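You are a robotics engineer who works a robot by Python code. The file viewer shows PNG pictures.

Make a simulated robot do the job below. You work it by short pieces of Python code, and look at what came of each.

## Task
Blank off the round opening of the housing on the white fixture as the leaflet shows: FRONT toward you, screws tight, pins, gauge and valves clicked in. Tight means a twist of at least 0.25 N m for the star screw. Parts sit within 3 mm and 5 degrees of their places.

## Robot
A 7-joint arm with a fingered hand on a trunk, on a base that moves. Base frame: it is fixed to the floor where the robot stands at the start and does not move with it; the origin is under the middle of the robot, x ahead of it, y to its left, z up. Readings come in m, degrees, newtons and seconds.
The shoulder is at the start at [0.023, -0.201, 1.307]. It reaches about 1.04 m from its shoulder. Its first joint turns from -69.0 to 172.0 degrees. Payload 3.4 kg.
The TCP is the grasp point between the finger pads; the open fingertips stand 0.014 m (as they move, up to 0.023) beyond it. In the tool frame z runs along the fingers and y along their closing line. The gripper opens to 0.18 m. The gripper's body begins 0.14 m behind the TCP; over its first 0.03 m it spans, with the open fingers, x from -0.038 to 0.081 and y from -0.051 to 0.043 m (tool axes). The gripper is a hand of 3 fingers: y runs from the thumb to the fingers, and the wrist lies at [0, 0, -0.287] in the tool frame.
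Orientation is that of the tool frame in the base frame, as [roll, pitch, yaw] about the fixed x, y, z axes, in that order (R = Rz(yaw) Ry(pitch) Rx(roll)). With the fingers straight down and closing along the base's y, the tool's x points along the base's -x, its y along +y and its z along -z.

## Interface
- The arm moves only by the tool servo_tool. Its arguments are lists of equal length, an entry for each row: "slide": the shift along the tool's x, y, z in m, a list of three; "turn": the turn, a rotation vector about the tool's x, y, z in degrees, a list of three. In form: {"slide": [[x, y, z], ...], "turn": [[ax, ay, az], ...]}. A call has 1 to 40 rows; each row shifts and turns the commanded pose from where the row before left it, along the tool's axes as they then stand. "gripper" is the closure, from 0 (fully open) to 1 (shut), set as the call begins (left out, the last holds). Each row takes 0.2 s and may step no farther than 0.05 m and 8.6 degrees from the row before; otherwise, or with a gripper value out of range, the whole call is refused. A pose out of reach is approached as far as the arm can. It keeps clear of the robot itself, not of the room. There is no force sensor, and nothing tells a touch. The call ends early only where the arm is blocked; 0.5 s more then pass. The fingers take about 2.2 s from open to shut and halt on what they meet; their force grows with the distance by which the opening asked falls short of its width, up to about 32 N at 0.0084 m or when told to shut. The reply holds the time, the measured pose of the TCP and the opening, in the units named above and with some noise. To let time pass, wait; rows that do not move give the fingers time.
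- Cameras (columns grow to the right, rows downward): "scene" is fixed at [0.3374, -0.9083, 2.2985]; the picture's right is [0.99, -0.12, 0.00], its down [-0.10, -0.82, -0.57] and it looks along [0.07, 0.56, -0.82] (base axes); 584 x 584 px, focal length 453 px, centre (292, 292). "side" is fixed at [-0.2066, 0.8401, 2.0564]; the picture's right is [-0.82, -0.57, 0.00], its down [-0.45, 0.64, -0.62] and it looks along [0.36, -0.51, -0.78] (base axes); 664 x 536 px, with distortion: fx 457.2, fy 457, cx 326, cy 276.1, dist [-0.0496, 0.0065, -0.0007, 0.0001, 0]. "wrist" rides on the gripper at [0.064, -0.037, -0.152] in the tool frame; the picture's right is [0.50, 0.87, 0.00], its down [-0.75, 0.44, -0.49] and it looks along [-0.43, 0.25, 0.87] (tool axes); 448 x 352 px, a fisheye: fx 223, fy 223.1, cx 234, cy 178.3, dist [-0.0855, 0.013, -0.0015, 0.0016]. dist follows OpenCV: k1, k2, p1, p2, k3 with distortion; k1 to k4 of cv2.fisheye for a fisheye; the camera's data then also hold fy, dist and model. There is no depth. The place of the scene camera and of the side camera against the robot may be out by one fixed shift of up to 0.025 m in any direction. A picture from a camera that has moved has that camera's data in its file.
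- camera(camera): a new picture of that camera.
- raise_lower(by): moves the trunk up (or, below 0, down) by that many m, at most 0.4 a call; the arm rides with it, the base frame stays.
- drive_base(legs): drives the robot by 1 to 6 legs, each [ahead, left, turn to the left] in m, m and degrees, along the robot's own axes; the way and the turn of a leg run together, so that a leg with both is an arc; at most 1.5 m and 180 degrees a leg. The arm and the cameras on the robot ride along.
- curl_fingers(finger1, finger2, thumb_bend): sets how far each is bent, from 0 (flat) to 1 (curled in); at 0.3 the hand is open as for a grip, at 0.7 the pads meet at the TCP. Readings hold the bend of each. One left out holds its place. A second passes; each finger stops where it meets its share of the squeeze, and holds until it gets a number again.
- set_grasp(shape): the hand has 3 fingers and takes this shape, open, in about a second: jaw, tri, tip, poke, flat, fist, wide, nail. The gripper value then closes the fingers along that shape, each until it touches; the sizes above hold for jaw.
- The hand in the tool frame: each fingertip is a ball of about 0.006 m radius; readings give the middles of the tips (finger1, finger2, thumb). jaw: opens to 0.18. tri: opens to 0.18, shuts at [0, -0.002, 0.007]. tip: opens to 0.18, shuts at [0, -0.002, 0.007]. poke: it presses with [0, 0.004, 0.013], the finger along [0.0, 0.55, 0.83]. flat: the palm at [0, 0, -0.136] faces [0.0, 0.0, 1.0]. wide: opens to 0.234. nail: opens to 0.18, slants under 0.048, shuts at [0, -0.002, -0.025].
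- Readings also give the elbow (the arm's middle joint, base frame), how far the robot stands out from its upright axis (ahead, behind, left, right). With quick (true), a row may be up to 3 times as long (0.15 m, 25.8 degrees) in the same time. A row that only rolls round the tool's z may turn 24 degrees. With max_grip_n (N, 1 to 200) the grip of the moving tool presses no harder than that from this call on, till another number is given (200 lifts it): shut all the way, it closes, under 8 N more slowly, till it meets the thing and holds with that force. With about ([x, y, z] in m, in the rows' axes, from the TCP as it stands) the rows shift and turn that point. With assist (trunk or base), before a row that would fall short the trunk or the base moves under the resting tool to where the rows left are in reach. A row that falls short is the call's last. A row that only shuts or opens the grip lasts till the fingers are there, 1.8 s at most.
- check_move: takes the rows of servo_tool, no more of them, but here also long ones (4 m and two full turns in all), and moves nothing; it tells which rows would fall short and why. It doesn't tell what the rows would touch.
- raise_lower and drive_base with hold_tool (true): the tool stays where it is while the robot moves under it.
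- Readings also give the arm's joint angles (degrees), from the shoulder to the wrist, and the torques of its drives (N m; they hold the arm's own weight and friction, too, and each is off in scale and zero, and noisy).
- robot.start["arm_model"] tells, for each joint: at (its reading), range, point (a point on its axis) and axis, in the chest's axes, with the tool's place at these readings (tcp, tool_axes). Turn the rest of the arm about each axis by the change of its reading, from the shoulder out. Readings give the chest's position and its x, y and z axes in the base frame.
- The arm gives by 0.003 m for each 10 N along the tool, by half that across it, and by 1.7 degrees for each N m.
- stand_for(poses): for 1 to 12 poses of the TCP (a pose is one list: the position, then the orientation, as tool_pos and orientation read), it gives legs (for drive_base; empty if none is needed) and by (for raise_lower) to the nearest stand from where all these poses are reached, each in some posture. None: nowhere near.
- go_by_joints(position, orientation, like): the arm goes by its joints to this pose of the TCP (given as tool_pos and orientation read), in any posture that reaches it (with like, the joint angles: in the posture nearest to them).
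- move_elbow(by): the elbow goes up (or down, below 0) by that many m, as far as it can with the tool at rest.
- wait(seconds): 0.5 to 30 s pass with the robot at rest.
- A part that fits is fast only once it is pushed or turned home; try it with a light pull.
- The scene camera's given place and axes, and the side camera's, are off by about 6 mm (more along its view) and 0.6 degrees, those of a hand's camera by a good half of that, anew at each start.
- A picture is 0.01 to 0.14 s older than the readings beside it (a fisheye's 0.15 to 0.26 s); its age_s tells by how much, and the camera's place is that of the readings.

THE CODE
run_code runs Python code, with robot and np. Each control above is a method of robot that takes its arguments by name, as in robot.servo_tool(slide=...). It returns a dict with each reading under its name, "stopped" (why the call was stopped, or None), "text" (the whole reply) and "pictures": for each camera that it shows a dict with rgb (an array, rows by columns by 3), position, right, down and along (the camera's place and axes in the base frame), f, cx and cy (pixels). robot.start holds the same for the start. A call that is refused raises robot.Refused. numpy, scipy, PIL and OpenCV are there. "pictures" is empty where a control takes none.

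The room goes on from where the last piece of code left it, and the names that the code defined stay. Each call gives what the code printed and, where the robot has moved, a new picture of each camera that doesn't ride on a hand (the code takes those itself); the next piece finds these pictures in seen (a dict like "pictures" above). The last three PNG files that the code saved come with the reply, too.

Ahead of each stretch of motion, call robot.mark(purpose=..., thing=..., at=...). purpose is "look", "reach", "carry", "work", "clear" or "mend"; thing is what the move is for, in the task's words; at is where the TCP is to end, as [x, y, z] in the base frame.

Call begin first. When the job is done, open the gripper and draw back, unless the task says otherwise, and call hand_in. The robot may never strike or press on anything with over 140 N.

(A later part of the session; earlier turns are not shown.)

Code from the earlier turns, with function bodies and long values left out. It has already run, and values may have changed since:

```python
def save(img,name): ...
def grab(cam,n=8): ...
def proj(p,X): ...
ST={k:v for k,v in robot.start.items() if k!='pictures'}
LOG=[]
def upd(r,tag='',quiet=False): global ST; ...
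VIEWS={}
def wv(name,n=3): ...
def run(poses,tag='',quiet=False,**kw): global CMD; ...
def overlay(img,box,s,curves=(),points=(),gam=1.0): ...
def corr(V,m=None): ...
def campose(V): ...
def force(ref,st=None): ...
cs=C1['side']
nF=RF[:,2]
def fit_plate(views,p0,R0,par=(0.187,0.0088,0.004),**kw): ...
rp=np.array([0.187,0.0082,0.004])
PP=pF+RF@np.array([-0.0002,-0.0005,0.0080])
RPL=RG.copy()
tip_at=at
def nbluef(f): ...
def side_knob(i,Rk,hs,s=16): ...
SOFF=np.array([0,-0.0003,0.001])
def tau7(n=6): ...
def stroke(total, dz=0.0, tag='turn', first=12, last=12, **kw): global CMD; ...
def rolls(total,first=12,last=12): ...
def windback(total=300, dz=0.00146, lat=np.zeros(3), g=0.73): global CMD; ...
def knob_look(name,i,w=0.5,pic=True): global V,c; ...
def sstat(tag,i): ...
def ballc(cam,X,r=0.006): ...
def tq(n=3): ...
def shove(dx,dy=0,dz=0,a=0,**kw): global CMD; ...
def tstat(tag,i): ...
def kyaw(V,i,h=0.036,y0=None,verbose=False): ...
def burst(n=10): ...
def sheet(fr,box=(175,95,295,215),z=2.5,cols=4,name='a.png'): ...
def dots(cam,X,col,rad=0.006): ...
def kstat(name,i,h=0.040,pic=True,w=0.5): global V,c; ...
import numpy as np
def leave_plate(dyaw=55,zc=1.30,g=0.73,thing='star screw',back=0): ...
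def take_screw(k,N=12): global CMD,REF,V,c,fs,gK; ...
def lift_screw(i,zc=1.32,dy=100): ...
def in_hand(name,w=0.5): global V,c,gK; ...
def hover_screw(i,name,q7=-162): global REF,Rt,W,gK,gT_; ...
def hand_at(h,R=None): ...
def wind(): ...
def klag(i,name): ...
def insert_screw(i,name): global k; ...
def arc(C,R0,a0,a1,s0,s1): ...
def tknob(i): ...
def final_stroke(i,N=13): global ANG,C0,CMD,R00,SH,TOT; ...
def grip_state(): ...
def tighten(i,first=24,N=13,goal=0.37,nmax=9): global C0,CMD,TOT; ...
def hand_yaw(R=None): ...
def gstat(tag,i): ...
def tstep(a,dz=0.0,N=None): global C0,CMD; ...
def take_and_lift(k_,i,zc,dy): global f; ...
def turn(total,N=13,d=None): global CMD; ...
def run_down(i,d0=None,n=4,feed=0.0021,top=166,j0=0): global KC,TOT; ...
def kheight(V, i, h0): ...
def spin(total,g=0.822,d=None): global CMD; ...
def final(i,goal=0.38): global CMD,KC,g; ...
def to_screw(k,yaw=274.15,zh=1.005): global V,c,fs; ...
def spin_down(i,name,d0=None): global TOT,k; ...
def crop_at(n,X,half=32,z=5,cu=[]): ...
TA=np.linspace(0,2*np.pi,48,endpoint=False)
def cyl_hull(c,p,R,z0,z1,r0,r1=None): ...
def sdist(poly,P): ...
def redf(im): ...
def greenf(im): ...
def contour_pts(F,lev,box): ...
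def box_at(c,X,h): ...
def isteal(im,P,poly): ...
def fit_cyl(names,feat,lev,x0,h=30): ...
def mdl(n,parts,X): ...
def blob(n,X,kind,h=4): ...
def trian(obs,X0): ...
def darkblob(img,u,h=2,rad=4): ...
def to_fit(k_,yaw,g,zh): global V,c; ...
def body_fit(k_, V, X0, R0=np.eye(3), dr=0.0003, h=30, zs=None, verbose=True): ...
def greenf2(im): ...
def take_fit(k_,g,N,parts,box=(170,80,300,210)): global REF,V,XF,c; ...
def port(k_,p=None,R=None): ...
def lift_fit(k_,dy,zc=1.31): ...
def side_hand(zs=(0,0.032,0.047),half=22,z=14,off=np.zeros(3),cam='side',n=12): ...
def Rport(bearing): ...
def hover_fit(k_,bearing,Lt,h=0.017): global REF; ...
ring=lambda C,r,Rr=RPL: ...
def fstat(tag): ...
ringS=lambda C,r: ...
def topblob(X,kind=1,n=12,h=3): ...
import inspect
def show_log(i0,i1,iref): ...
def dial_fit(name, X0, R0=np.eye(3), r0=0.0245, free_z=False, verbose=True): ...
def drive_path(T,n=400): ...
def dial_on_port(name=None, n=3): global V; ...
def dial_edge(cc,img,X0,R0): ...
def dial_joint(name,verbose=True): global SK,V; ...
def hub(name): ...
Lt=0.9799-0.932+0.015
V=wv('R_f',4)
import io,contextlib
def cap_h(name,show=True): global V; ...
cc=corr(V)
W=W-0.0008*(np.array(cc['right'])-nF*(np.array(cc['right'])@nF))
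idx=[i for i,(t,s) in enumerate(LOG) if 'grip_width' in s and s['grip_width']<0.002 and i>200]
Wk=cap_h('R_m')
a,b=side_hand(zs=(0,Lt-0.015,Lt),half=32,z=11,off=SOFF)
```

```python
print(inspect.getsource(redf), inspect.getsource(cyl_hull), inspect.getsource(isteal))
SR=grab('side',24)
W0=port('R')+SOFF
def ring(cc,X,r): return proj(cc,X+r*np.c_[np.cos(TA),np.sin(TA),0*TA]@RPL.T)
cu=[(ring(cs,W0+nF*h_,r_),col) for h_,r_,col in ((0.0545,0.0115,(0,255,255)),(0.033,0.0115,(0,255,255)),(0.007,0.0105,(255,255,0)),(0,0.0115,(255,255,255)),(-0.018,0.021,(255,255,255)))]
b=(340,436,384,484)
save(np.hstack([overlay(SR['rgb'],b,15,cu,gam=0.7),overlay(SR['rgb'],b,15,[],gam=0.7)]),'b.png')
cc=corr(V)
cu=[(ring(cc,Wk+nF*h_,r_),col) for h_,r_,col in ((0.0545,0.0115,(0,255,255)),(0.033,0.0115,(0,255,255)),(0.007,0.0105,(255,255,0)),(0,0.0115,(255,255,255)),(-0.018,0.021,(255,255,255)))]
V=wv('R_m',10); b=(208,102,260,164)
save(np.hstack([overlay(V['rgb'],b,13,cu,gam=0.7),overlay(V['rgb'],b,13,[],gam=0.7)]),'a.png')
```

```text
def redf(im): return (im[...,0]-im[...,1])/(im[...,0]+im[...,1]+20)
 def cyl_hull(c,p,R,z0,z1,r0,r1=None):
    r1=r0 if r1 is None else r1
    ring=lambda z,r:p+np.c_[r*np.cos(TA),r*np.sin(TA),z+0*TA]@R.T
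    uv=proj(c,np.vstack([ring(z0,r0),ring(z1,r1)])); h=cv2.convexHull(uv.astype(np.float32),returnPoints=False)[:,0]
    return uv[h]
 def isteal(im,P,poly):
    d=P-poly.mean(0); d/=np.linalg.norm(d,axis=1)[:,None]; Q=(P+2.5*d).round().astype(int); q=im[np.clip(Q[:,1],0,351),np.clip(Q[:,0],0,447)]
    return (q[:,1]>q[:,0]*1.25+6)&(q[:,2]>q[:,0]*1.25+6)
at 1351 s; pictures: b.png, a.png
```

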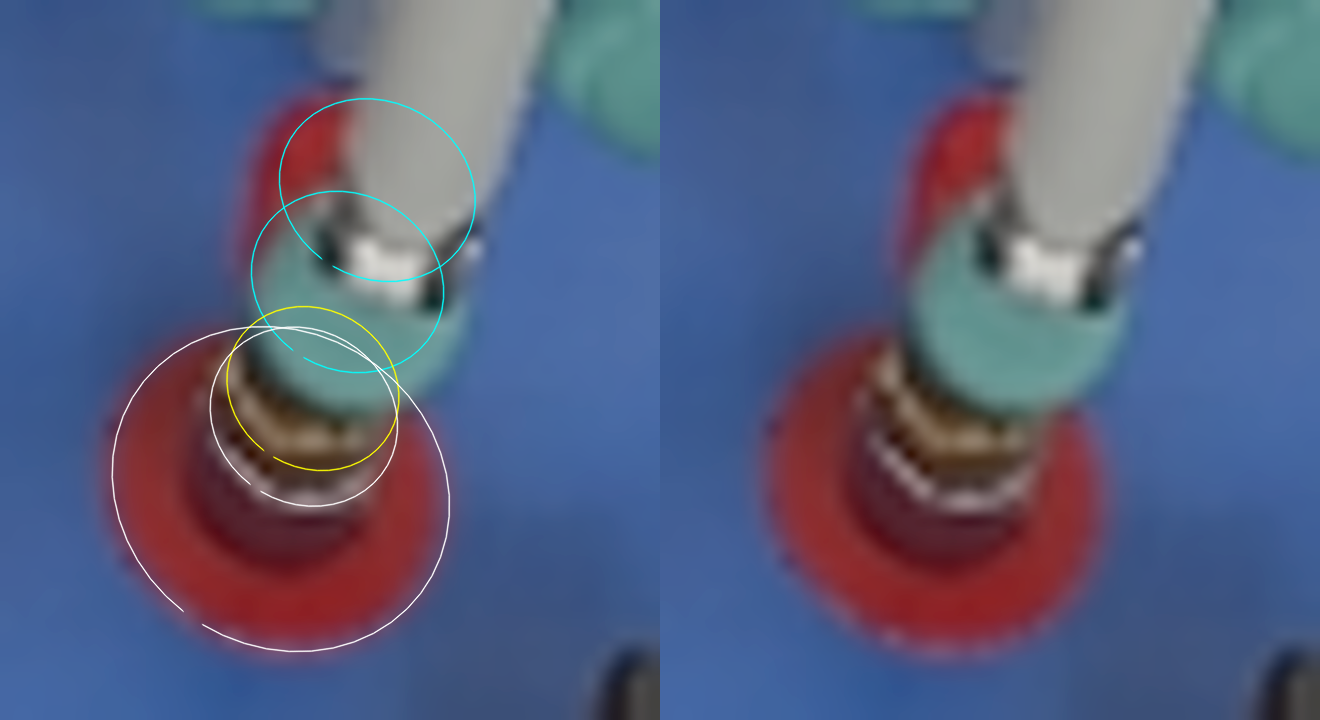

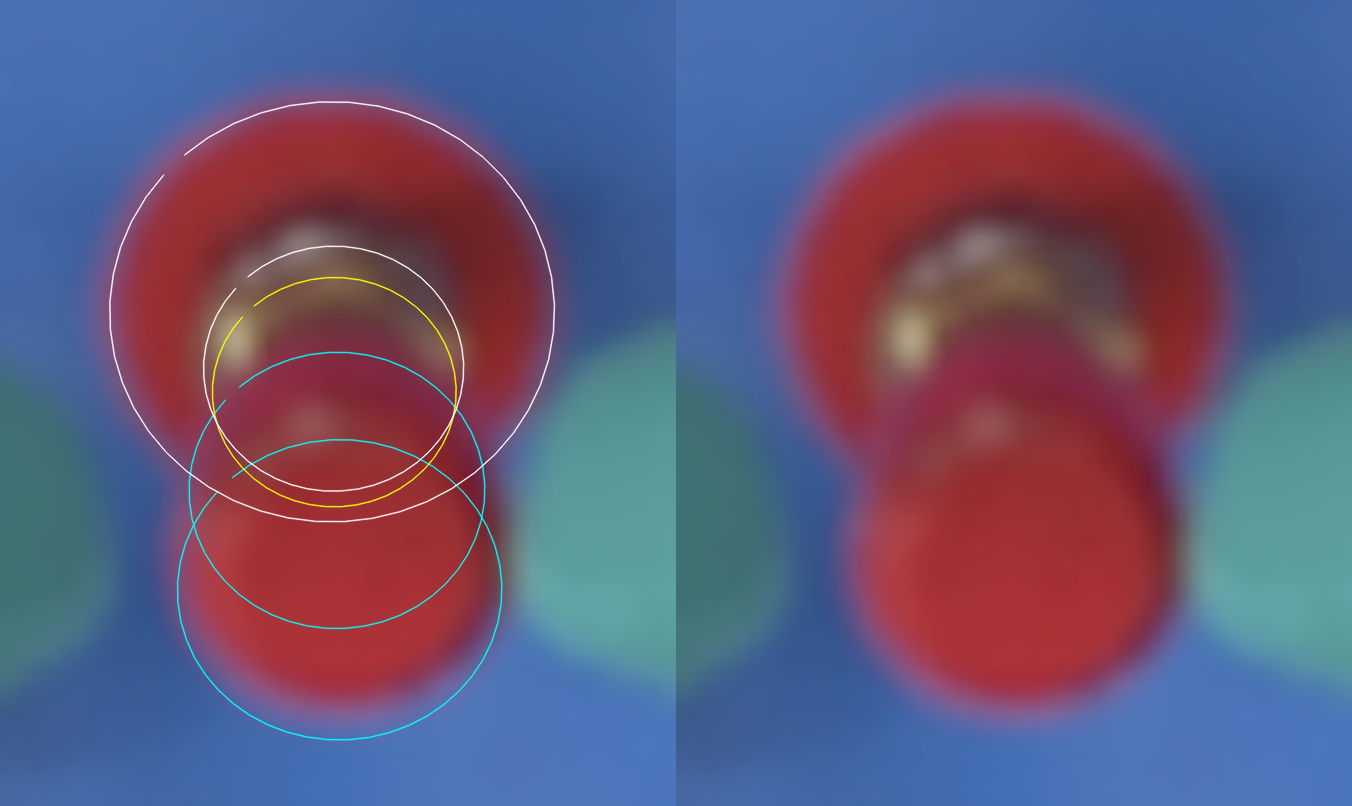

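```python
W=Wk+RPL@np.array([0.0012,-0.0012,0]); gT_=np.array([0,0,Lt]); REF=dict(ST)
robot.mark(purpose='work',thing='red valve',at=list(map(float,tip_at(0.005)[0])))
run([tip_at(h-Lt) for h in (0.081,0.076,0.072,0.069,0.066,0.0635)],'press',quiet=True,gripper=0.935,max_grip_n=25); f=fstat('press'); print(ST['fingertips'],ST['bend'])
cap_h('R_n')
```

```text
press F [0.5 0.5 5.9] M [-0.03 -0.03 -0.09] tip meas [-2.3  0.2  2.2] cmd 0.6 w 0.0143 q7 48.0 tau7 0.17
     r [15.3 13.2 14. ] z [8.6 7.7 7.8] t 1353.1
[[0.0128, 0.0083, 0.0086], [-0.0114, 0.0066, 0.0077], [0.0007, -0.014, 0.0078]] [0.66, 0.67, 0.67]
tool [-2.1 -0.5 66.6]
at 1353 s; pictures: scene, side, a.png
```

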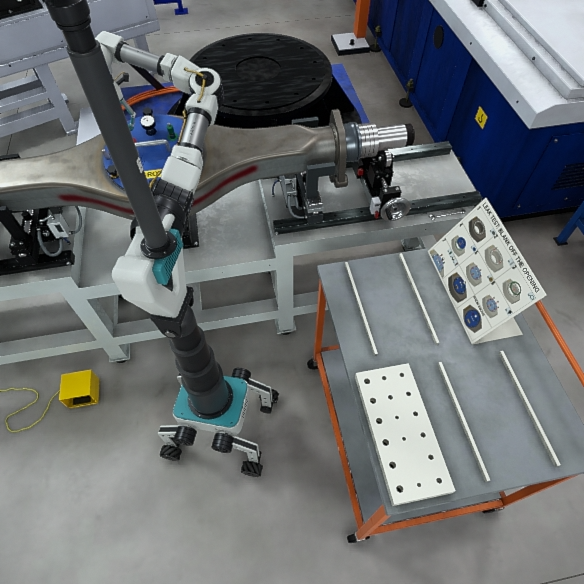

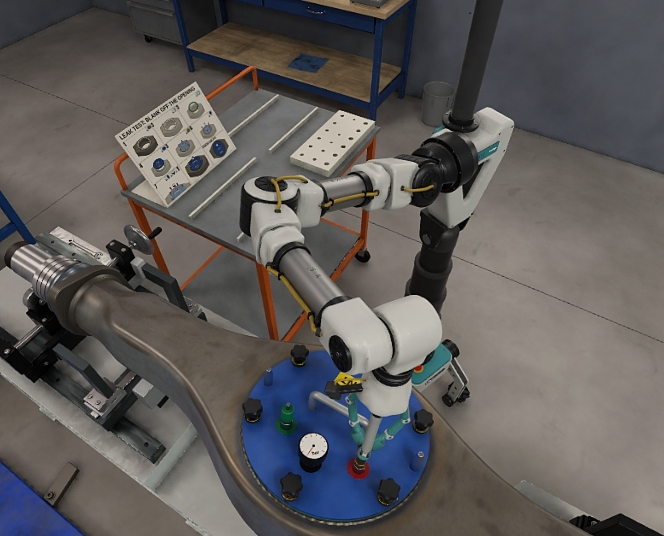

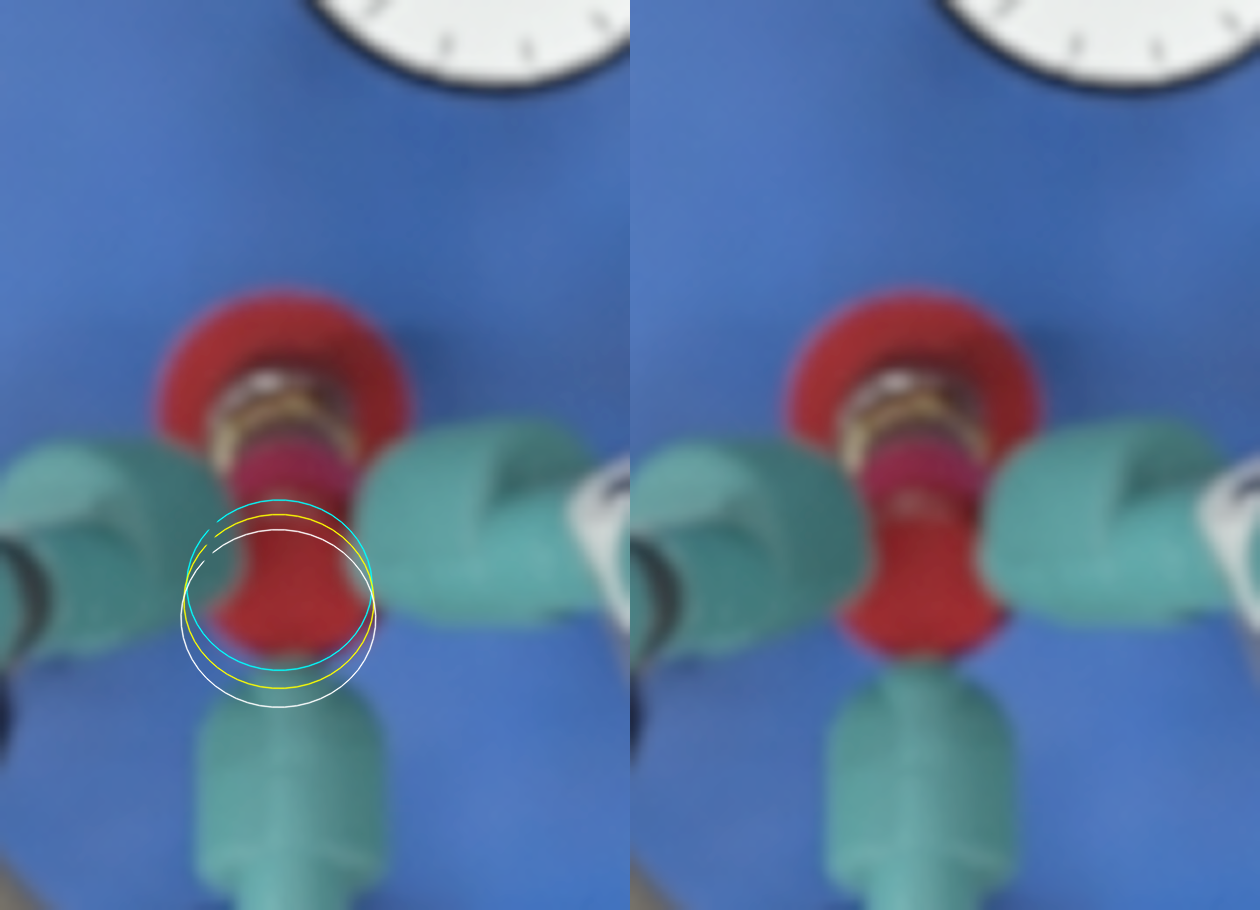

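```python
W=W+RPL@np.array([0.0010,0.0012,0]); h=0.0635
for i in range(5):
    h-=0.004
    run([tip_at(h+0.002-Lt),tip_at(h-Lt)],'press',quiet=True,gripper=0.945); f=fstat('press'); tp=np.array(ST['fingertips']); rr=np.hypot(tp[:,0],tp[:,1]); an=np.degrees(np.arctan2(tp[:,1],tp[:,0])); print('     ang',an.round(0))
    if f[2]>26 or rr.min()<0.008 or ST['grip_width']<0.007 or abs(an[0]-30)>22 or abs(an[1]-150)>22 or (np.array(ST['tool_pos'])-W)@nF<0.055: break
cap_h('R_o')
```

```text
press F [ 1.4  0.2 16.8] M [-0.05 -0.05 -0.11] tip meas [-3.3 -0.8  7. ] cmd -3.4 w 0.0098 q7 47.7 tau7 0.15
     r [9.2 9.4 8.7] z [6.2 7.4 6.2] t 1357.9
     ang [ 31. 150. -87.]
press F [ 2.   0.7 17.6] M [-0.01 -0.01 -0.02] tip meas [-2.9 -1.3  1.9] cmd -7.4 w 0.0129 q7 47.6 tau7 0.24
     r [13.5 12.4 13.2] z [7.9 7.7 7.6] t 1358.7
     ang [ 31. 156. -90.]
press F [ 2.3  1.1 21.4] M [-0.02 -0.02 -0.09] tip meas [-2.2 -0.4  1.1] cmd -11.4 w 0.0138 q7 47.5 tau7 0.17
     r [13.5 13.1 13.2] z [7.9 8.2 7.6] t 1359.5
     ang [ 31. 148. -90.]
press F [0.  1.1 6.2] M [0.02 0.04 0.  ] tip meas [ -0.3   0.2 -12.6] cmd -15.4 w 0.0128 q7 47.5 tau7 0.27
     r [16.6 14.2 15.2] z [8.7 8.7 8.6] t 1360.5
     ang [ 31. 147. -91.]
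tool [ 0.8  1.  51.3]
at 1361 s; pictures: scene, side, a.png
```

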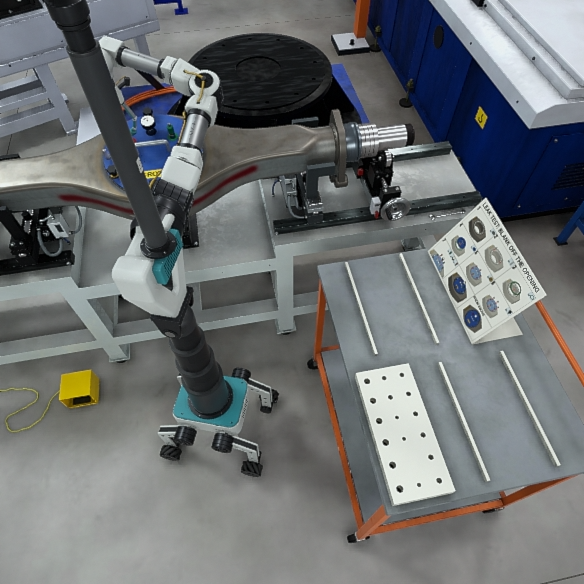

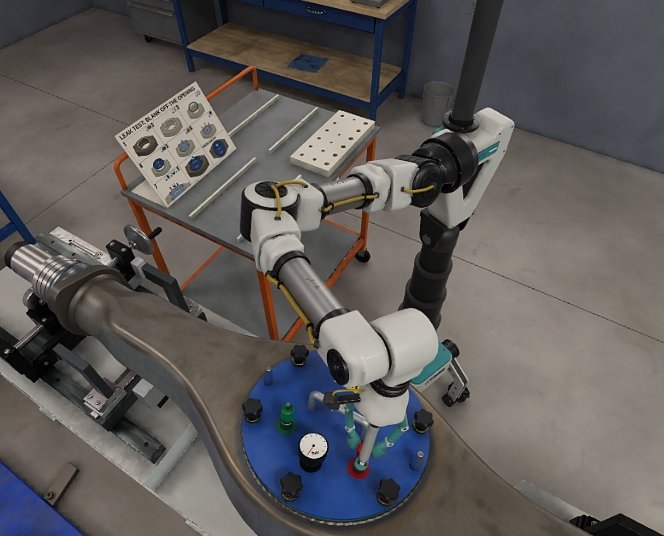

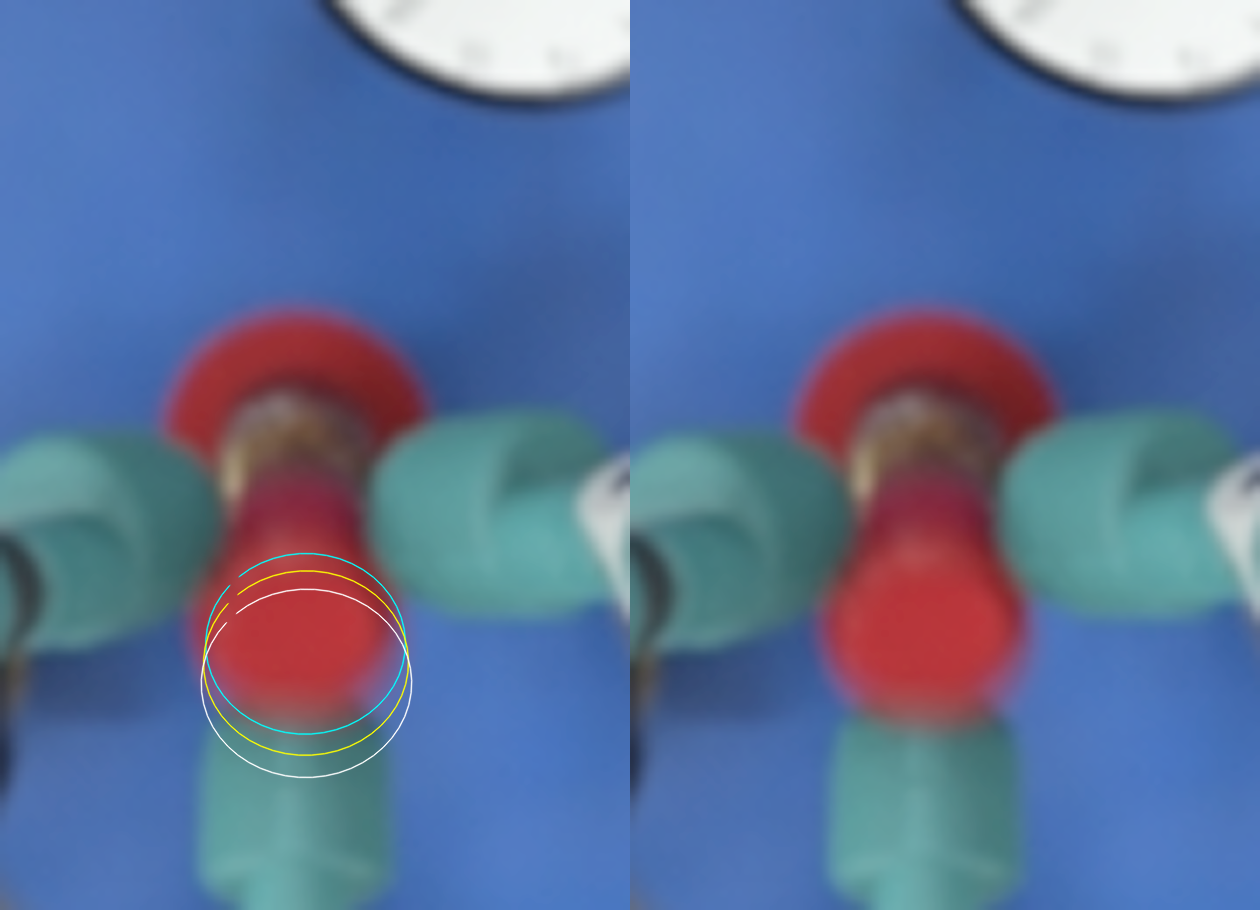

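```python
run([tip_at(0.0475-Lt)]*2,'grip',quiet=True,gripper=0.92,max_grip_n=10); f=fstat('grip'); cap_h('R_p',show=False); A_=V
h=0.0475
for i in range(3):
    h+=0.004; run([tip_at(h-Lt)],'pull',quiet=True); f=fstat('pull')
    if f[2]<-4.5: break
cap_h('R_q')
```

```text
grip F [ 0.5  0.9 10. ] M [-0.03 -0.03 -0.07] tip meas [ -1.5   0.5 -10.6] cmd -15.4 w 0.0179 q7 48.0 tau7 0.19
     r [14.6  9.9 14. ] z [7.7 6.1 6.4] t 1365.4
tool [-1.   1.9 52.5]
pull F [-2.2  5.6  4.3] M [-0.01 -0.03  0.02] tip meas [-3.9  3.  -8.2] cmd -11.4 w 0.0165 q7 47.7 tau7 0.28
     r [16.3  9.6 13.8] z [7.2 6.  6.4] t 1366.8
pull F [-1.9  4.4  5.6] M [-0.03 -0.05 -0.  ] tip meas [-4.3  2.8 -4.3] cmd -7.4 w 0.0115 q7 47.7 tau7 0.25
     r [16.4  9.3 12.1] z [7.5 4.9 6.8] t 1368.0
pull F [-0.1  1.2 14. ] M [-0.02 -0.03 -0.03] tip meas [-0.7  1.7  2.1] cmd -3.4 w 0.0093 q7 47.8 tau7 0.23
     r [16.5  8.8 12.1] z [8.6 7.8 6.8] t 1368.8
tool [-1.9  3.3 63.9]
at 1369 s; pictures: scene, side, a.png
```

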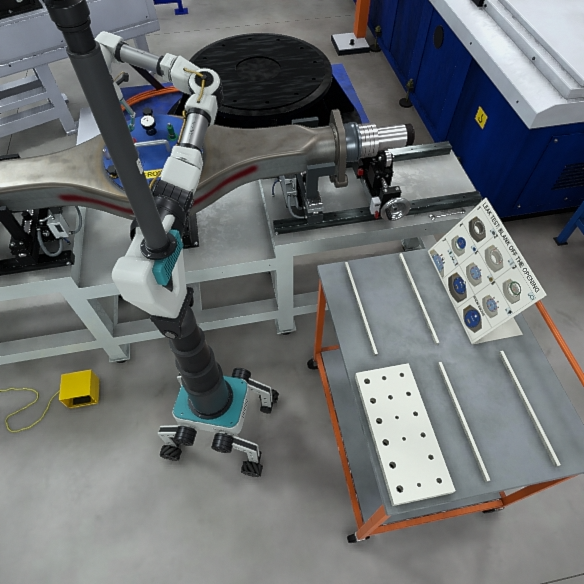

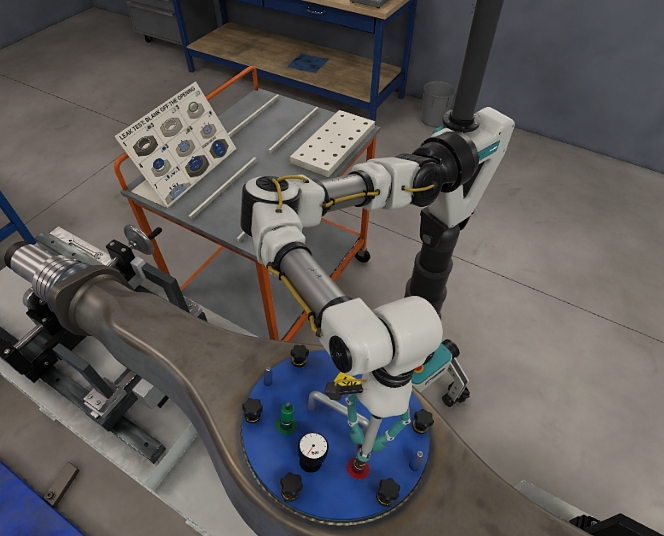

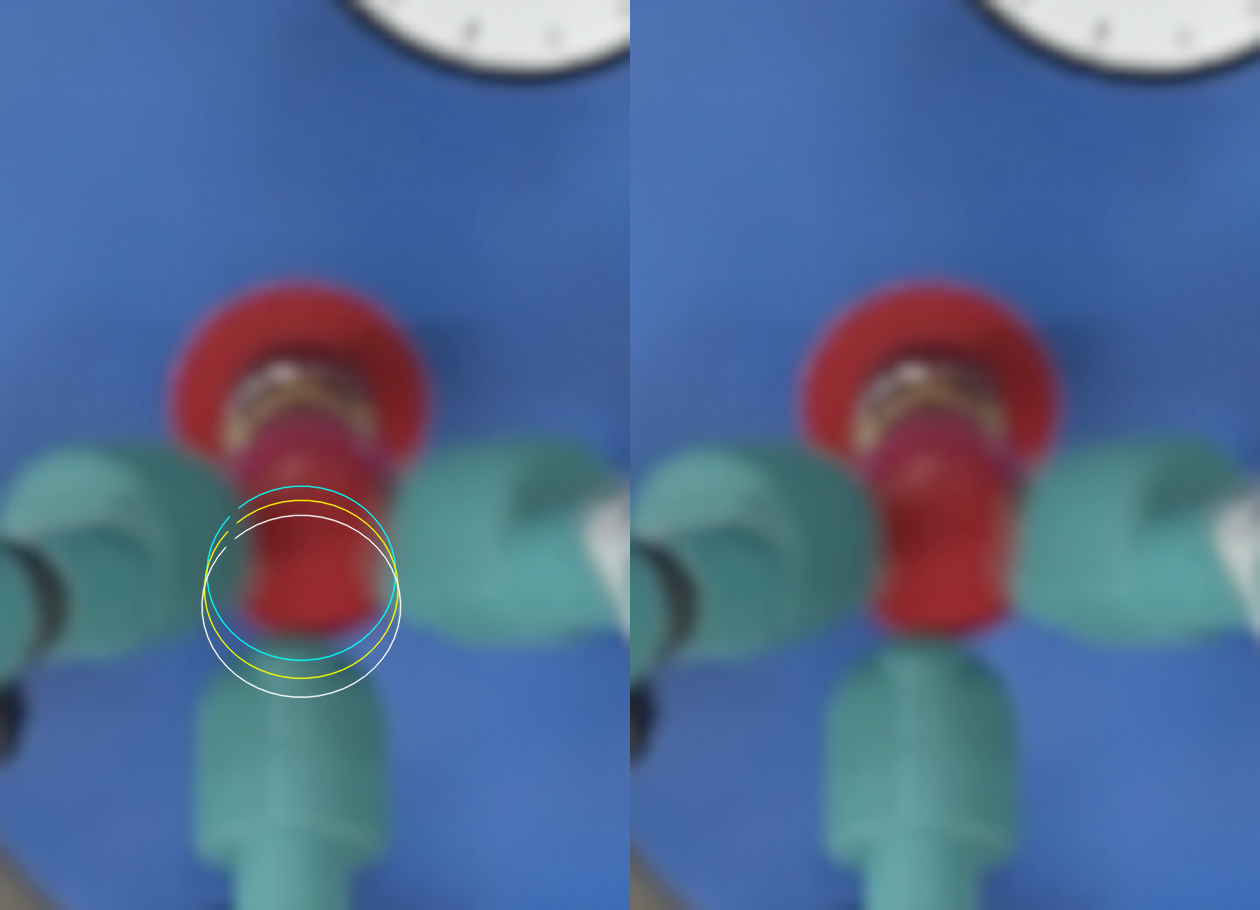

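```python
W=Wk+RPL@np.array([0.001,-0.0005,0])
run([tip_at(h-Lt) for h in (0.066,0.066,0.052,0.032)],'down',quiet=True,gripper=0.82,max_grip_n=200); REF=dict(ST); fstat('down'); cap_h('R_r')
a,b=side_hand(zs=(0,Lt-0.015,Lt),half=32,z=11,off=SOFF); save(b,'b.png')
```

```text
down F [0. 0. 0.] M [0. 0. 0.] tip meas [ -1.4   0.4 -30. ] cmd -30.9 w 0.0327 q7 48.2 tau7 0.25
     r [21.8 22.5 21. ] z [7.3 7.4 7.5] t 1373.9
tool [-0.7 -0.2 38.9]
at 1374 s; pictures: scene, side, a.png, b.png
```

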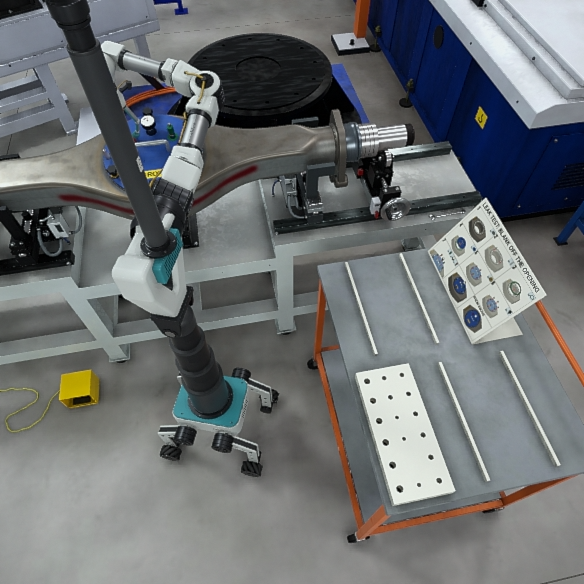

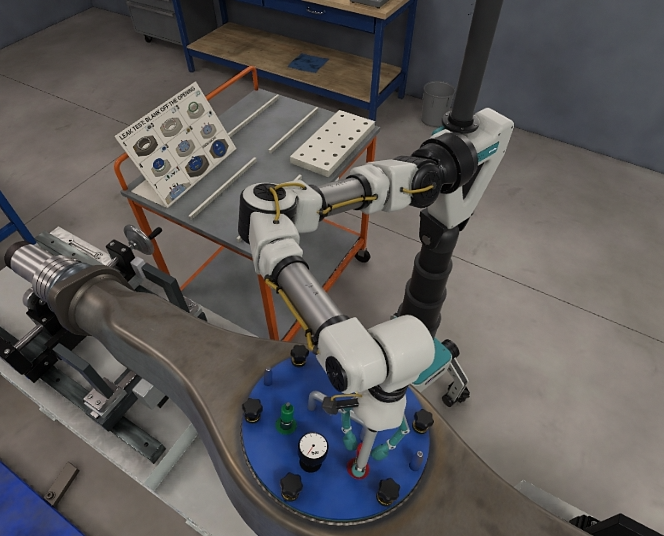

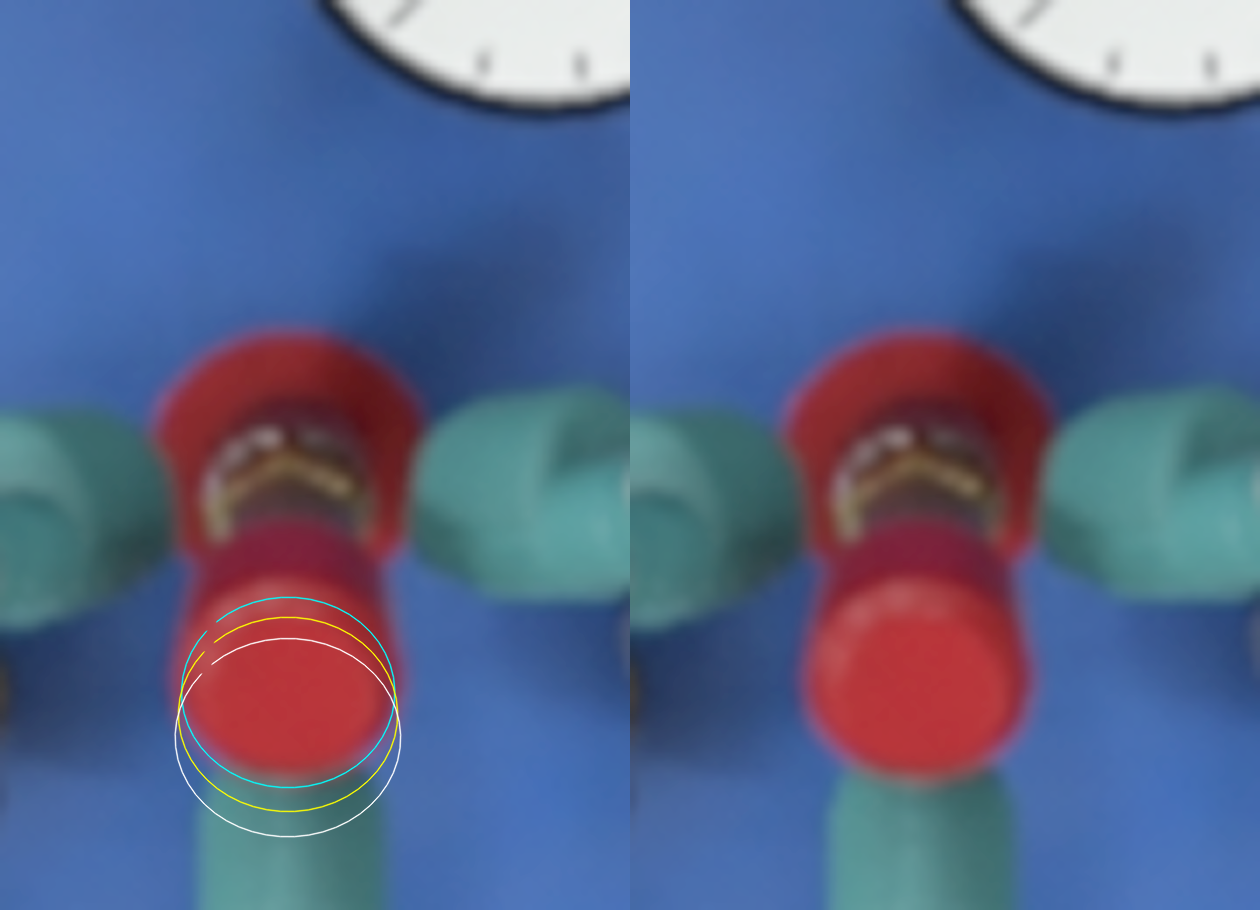

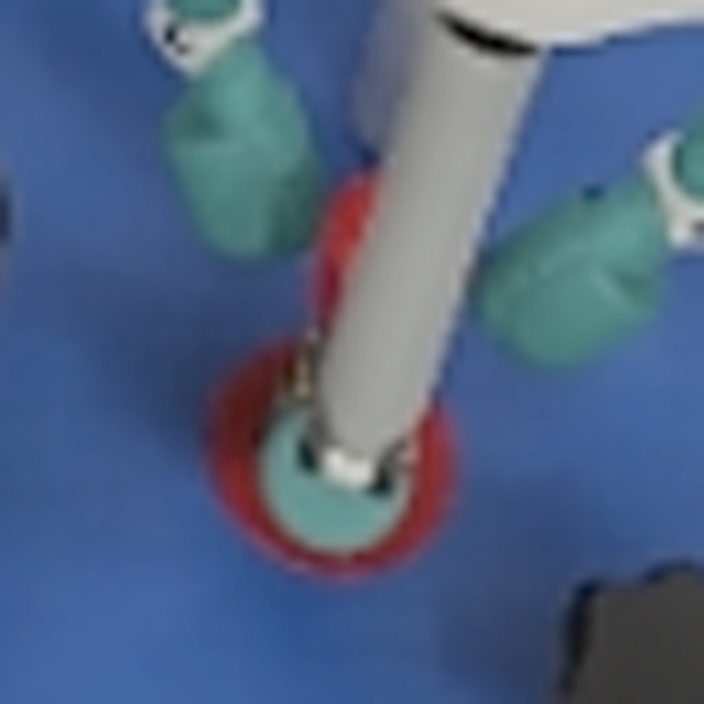

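```python
h=0.032
run([tip_at(h-Lt)]*3,'close',quiet=True,gripper=0.915,max_grip_n=12); f=fstat('close')
for i in range(3):
    if f[2]<-5: break
    h+=0.0045; run([tip_at(h-Lt)],'pull',quiet=True); f=fstat('pull')
cap_h('R_s')
```

```text
close F [ 0.6 -0.2  0.7] M [ 0.01 -0.02 -0.07] tip meas [ -2.6   0.4 -28.4] cmd -30.9 w 0.0148 q7 48.5 tau7 0.17
     r [15.  14.4 15.5] z [7.8 7.8 9. ] t 1377.0
pull F [ 0.5  0.1 -1.9] M [-0.02 -0.06 -0.08] tip meas [ -4.    0.5 -25. ] cmd -26.4 w 0.0147 q7 48.5 tau7 0.17
     r [15.2 14.4 15.5] z [7.6 7.8 9. ] t 1377.8
pull F [ 0.3  0.2 -4.3] M [-0.01 -0.04 -0.09] tip meas [ -2.3   1.5 -24. ] cmd -21.9 w 0.0146 q7 48.5 tau7 0.16
     r [15.2 14.4 15.5] z [7.6 7.8 9. ] t 1378.4
pull F [ 0.3  0.3 -9.4] M [-0.01 -0.01 -0.03] tip meas [ -1.9   2.6 -22. ] cmd -17.4 w 0.0155 q7 48.7 tau7 0.22
     r [15.2 14.8 15.1] z [7.6 7.7 7.4] t 1379.0
tool [-1.3  1.9 40.3]
at 1379 s; pictures: scene, side, a.png
```

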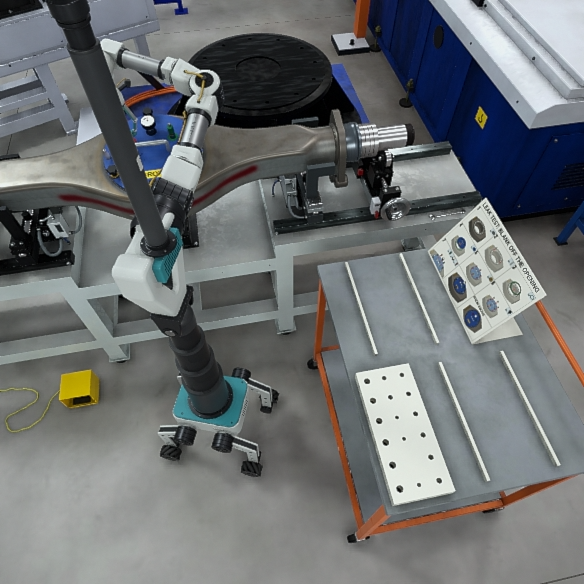

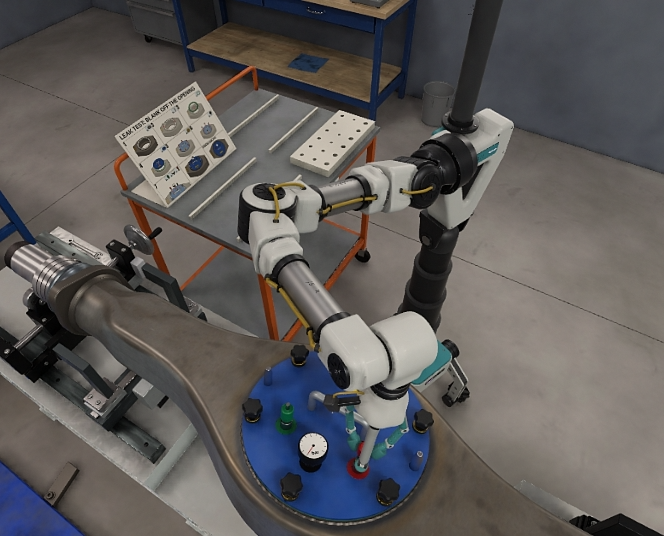

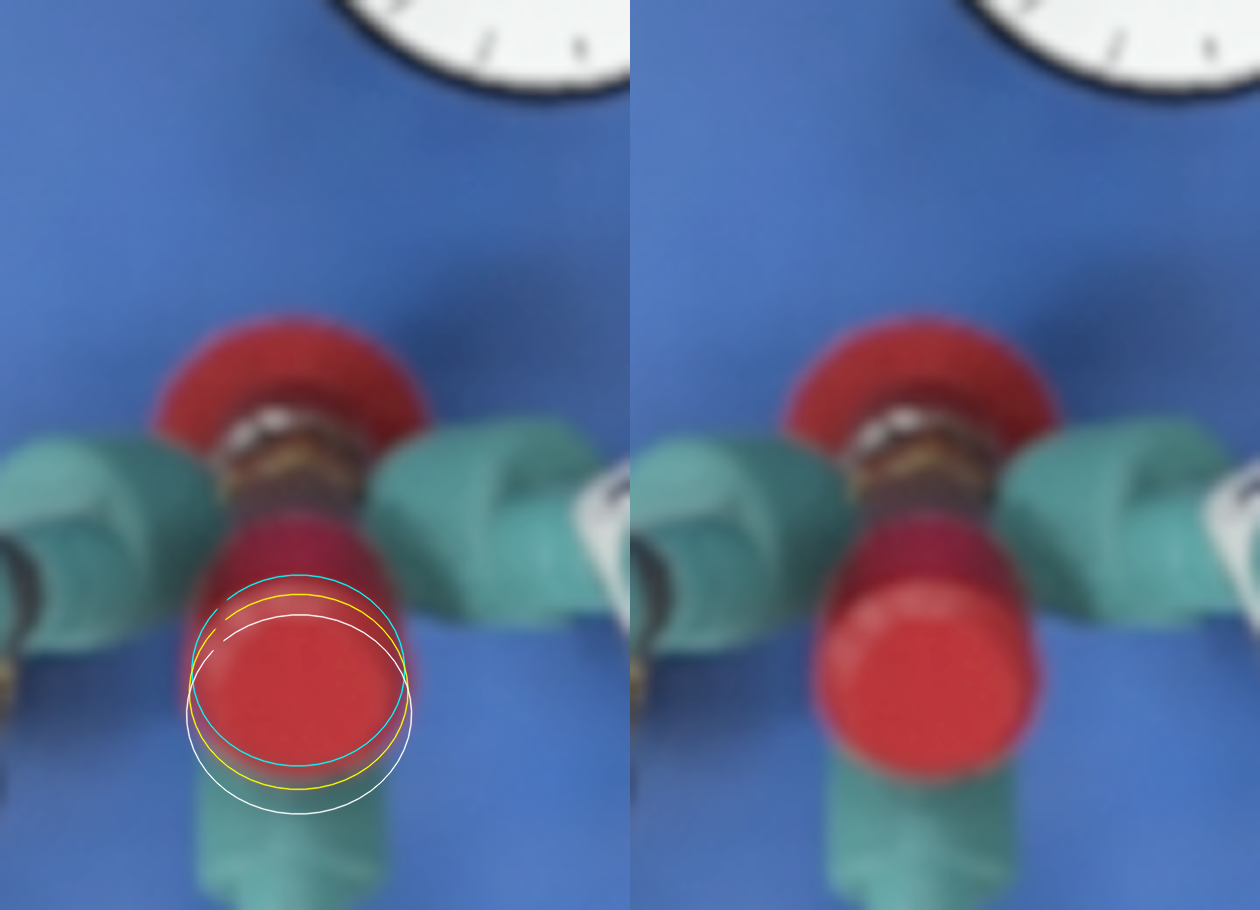

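```python
run([tip_at(h_-Lt) for h_ in (0.040,0.039,0.039)],'ease',quiet=True,gripper=0.82,max_grip_n=200); fstat('ease'); upd(robot.wait(seconds=0.5),'wait',True); cap_h('R_t')
a,b=side_hand(zs=(0,Lt-0.015,Lt),half=32,z=11,off=SOFF); save(b,'b.png')
```

```text
ease F [-0.2 -0.   0.2] M [-0.04 -0.04 -0.06] tip meas [ -0.3   1.9 -23.4] cmd -23.9 w 0.0337 q7 48.1 tau7 0.18
     r [22.5 22.7 21.5] z [6.4 6.8 6.5] t 1380.7
tool [-0.4  1.5 38.9]
at 1381 s; pictures: scene, side, a.png, b.png
```

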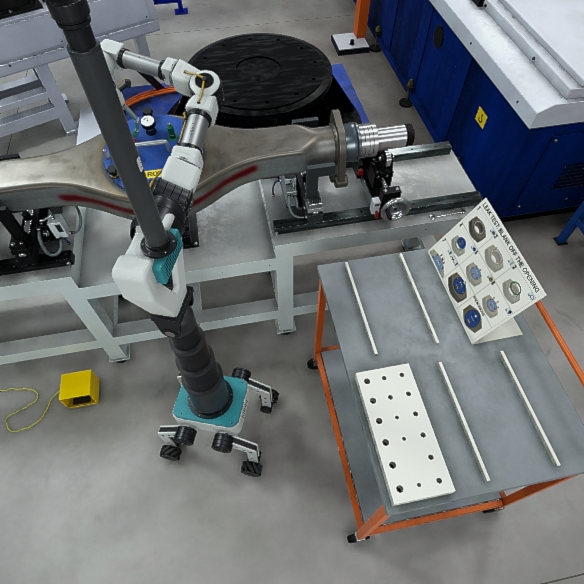

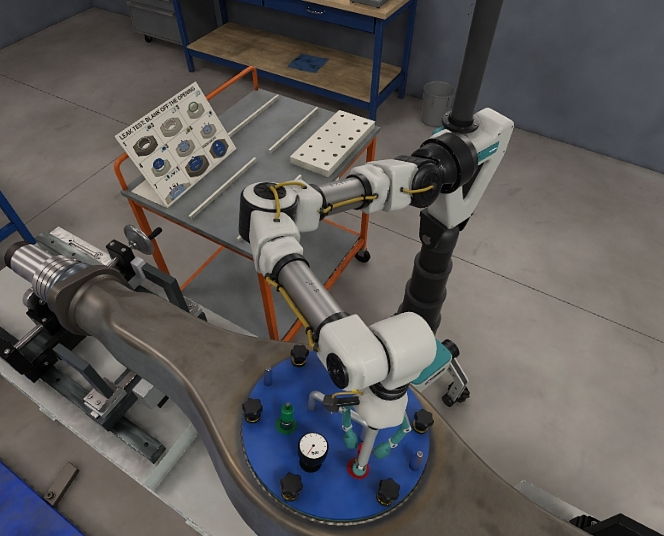

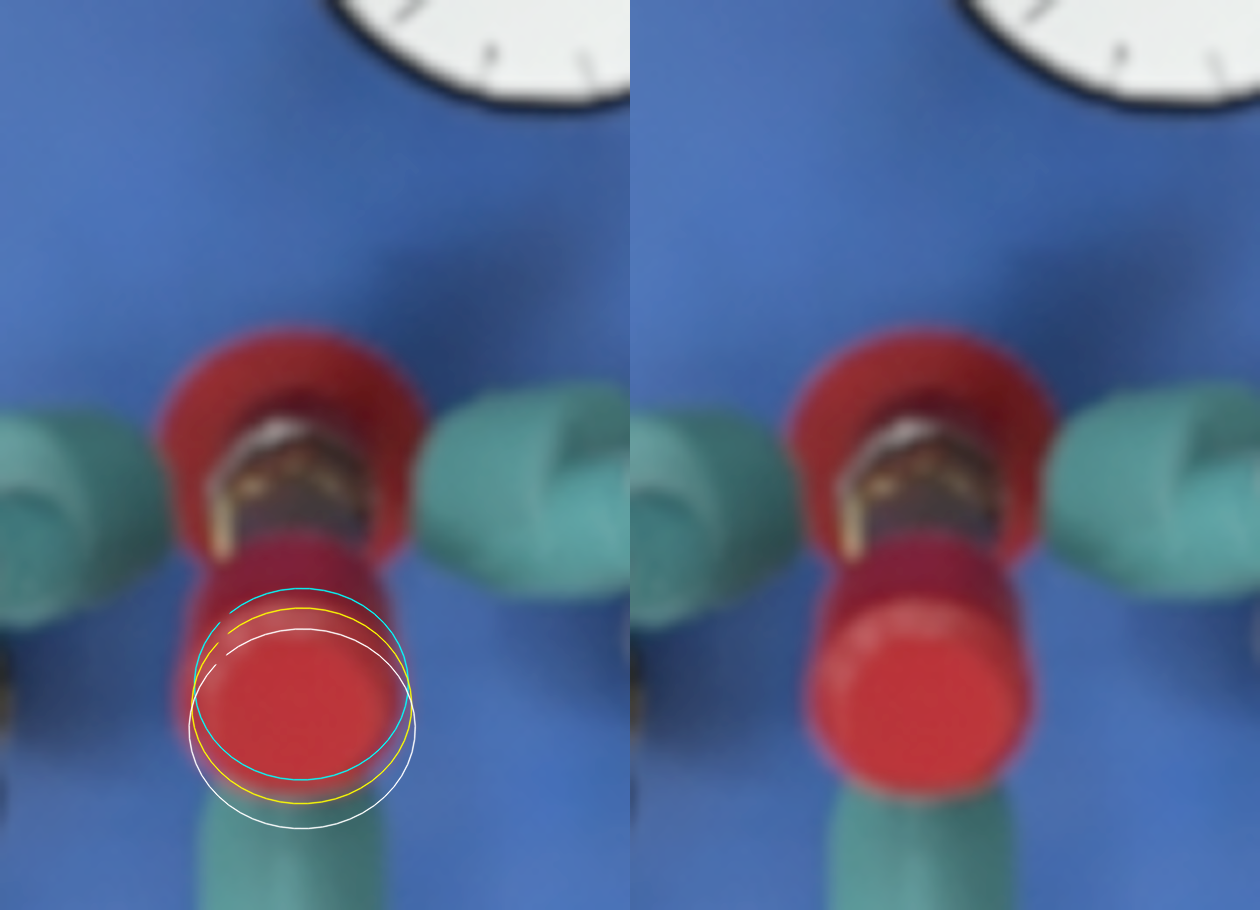

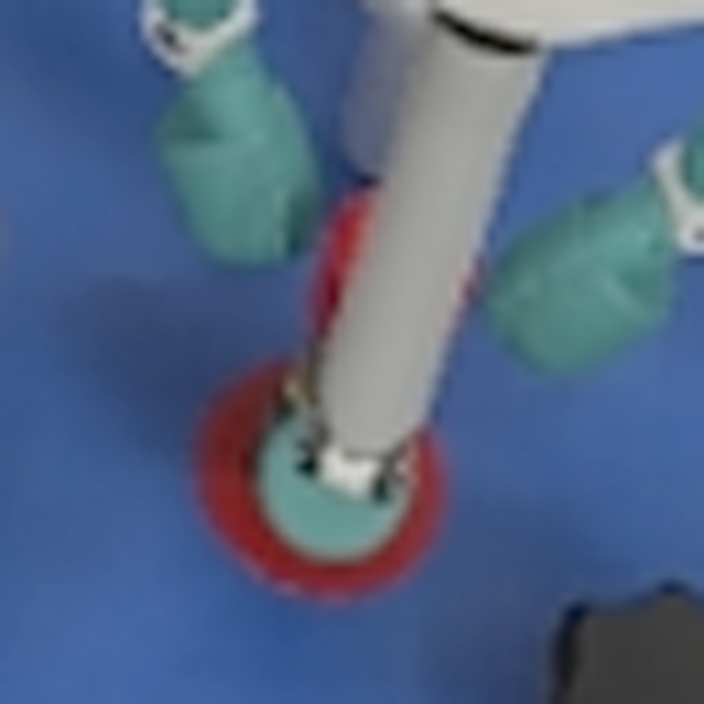

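```python
ims=[]
for n_ in ['G_e','G_f','G_g','G_h','G_i','G_j','G_k']:
    Vv=VIEWS[n_]; cc=corr(Vv)
    with contextlib.redirect_stdout(io.StringIO()): pp_,Rp_,_=fit_plate([(cc,Vv['f32'])],PP,RPL,par=rp,spans=(8,5,3),prior=(0.004,0.1))
    Wg=port('G',pp_,Rp_); p,R=campose(Vv)
    f=force(LOG[619][1],Vv['st']) if 'joint torques' in Vv['st'] else np.zeros(6)
    _,u=blob(n_,Wg+nF*(0.052 if n_!='G_e' else 0.082),1,h=9)
    u0=proj(cc,(Wg+nF*0.052)[None])[0]
    print(n_,Vv['st']['time_s'],'tool',((p-Wg)@RPL*1e3).round(1),'F',(RPL.T@f[:3]).round(1),'stem top - model px',(u-u0).round(1))
    x0,y0=int(u0[0]),int(u0[1])
    cu=[(ring(cc,Wg+nF*h_,r_),col) for h_,r_,col in ((0.052,0.004,(255,0,0)),(0.036,0.011,(255,255,0)),(-0.018,0.021,(255,255,255)))]
    ims.append(overlay(Vv['rgb'],(x0-25,y0-60,x0+25,y0+20),6,cu,gam=0.7))
save(np.vstack([np.hstack(ims[:4]),np.hstack(ims[4:]+[ims[-1]*0])]),'a.png')
```

```text
G_e 1218.9 tool [-1.1 -0.5 62.1] F [0. 0. 0.] stem top - model px [-3.5 16.5]
G_f 1219.9 tool [-0.1  0.5 46.2] F [ 0.3 -0.4  3.8] stem top - model px [-4.9  9.9]
G_g 1220.8 tool [ 0.1 -0.2 42.6] F [-0.3  0.6  3.1] stem top - model px [-4.9  4. ]
G_h 1223.7 tool [ 0.9  1.4 29.9] F [ 0.7  4.8 14.6] stem top - model px [-5.8  1.2]
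G_i 1245.1 tool [-1.  -6.2 48.1] F [-1.3 -4.8 33.3] stem top - model px [-5.1  1.5]
G_j 1254.9 tool [ 0.  -1.  38.4] F [ 1.6 -0.8 13.8] stem top - model px [-5.4  0.9]
G_k 1261.6 tool [-0.1 -1.  35.2] F [ 1.2 -0.8 11.7] stem top - model px [-5.3  1.5]
at 1381 s; pictures: a.png
```

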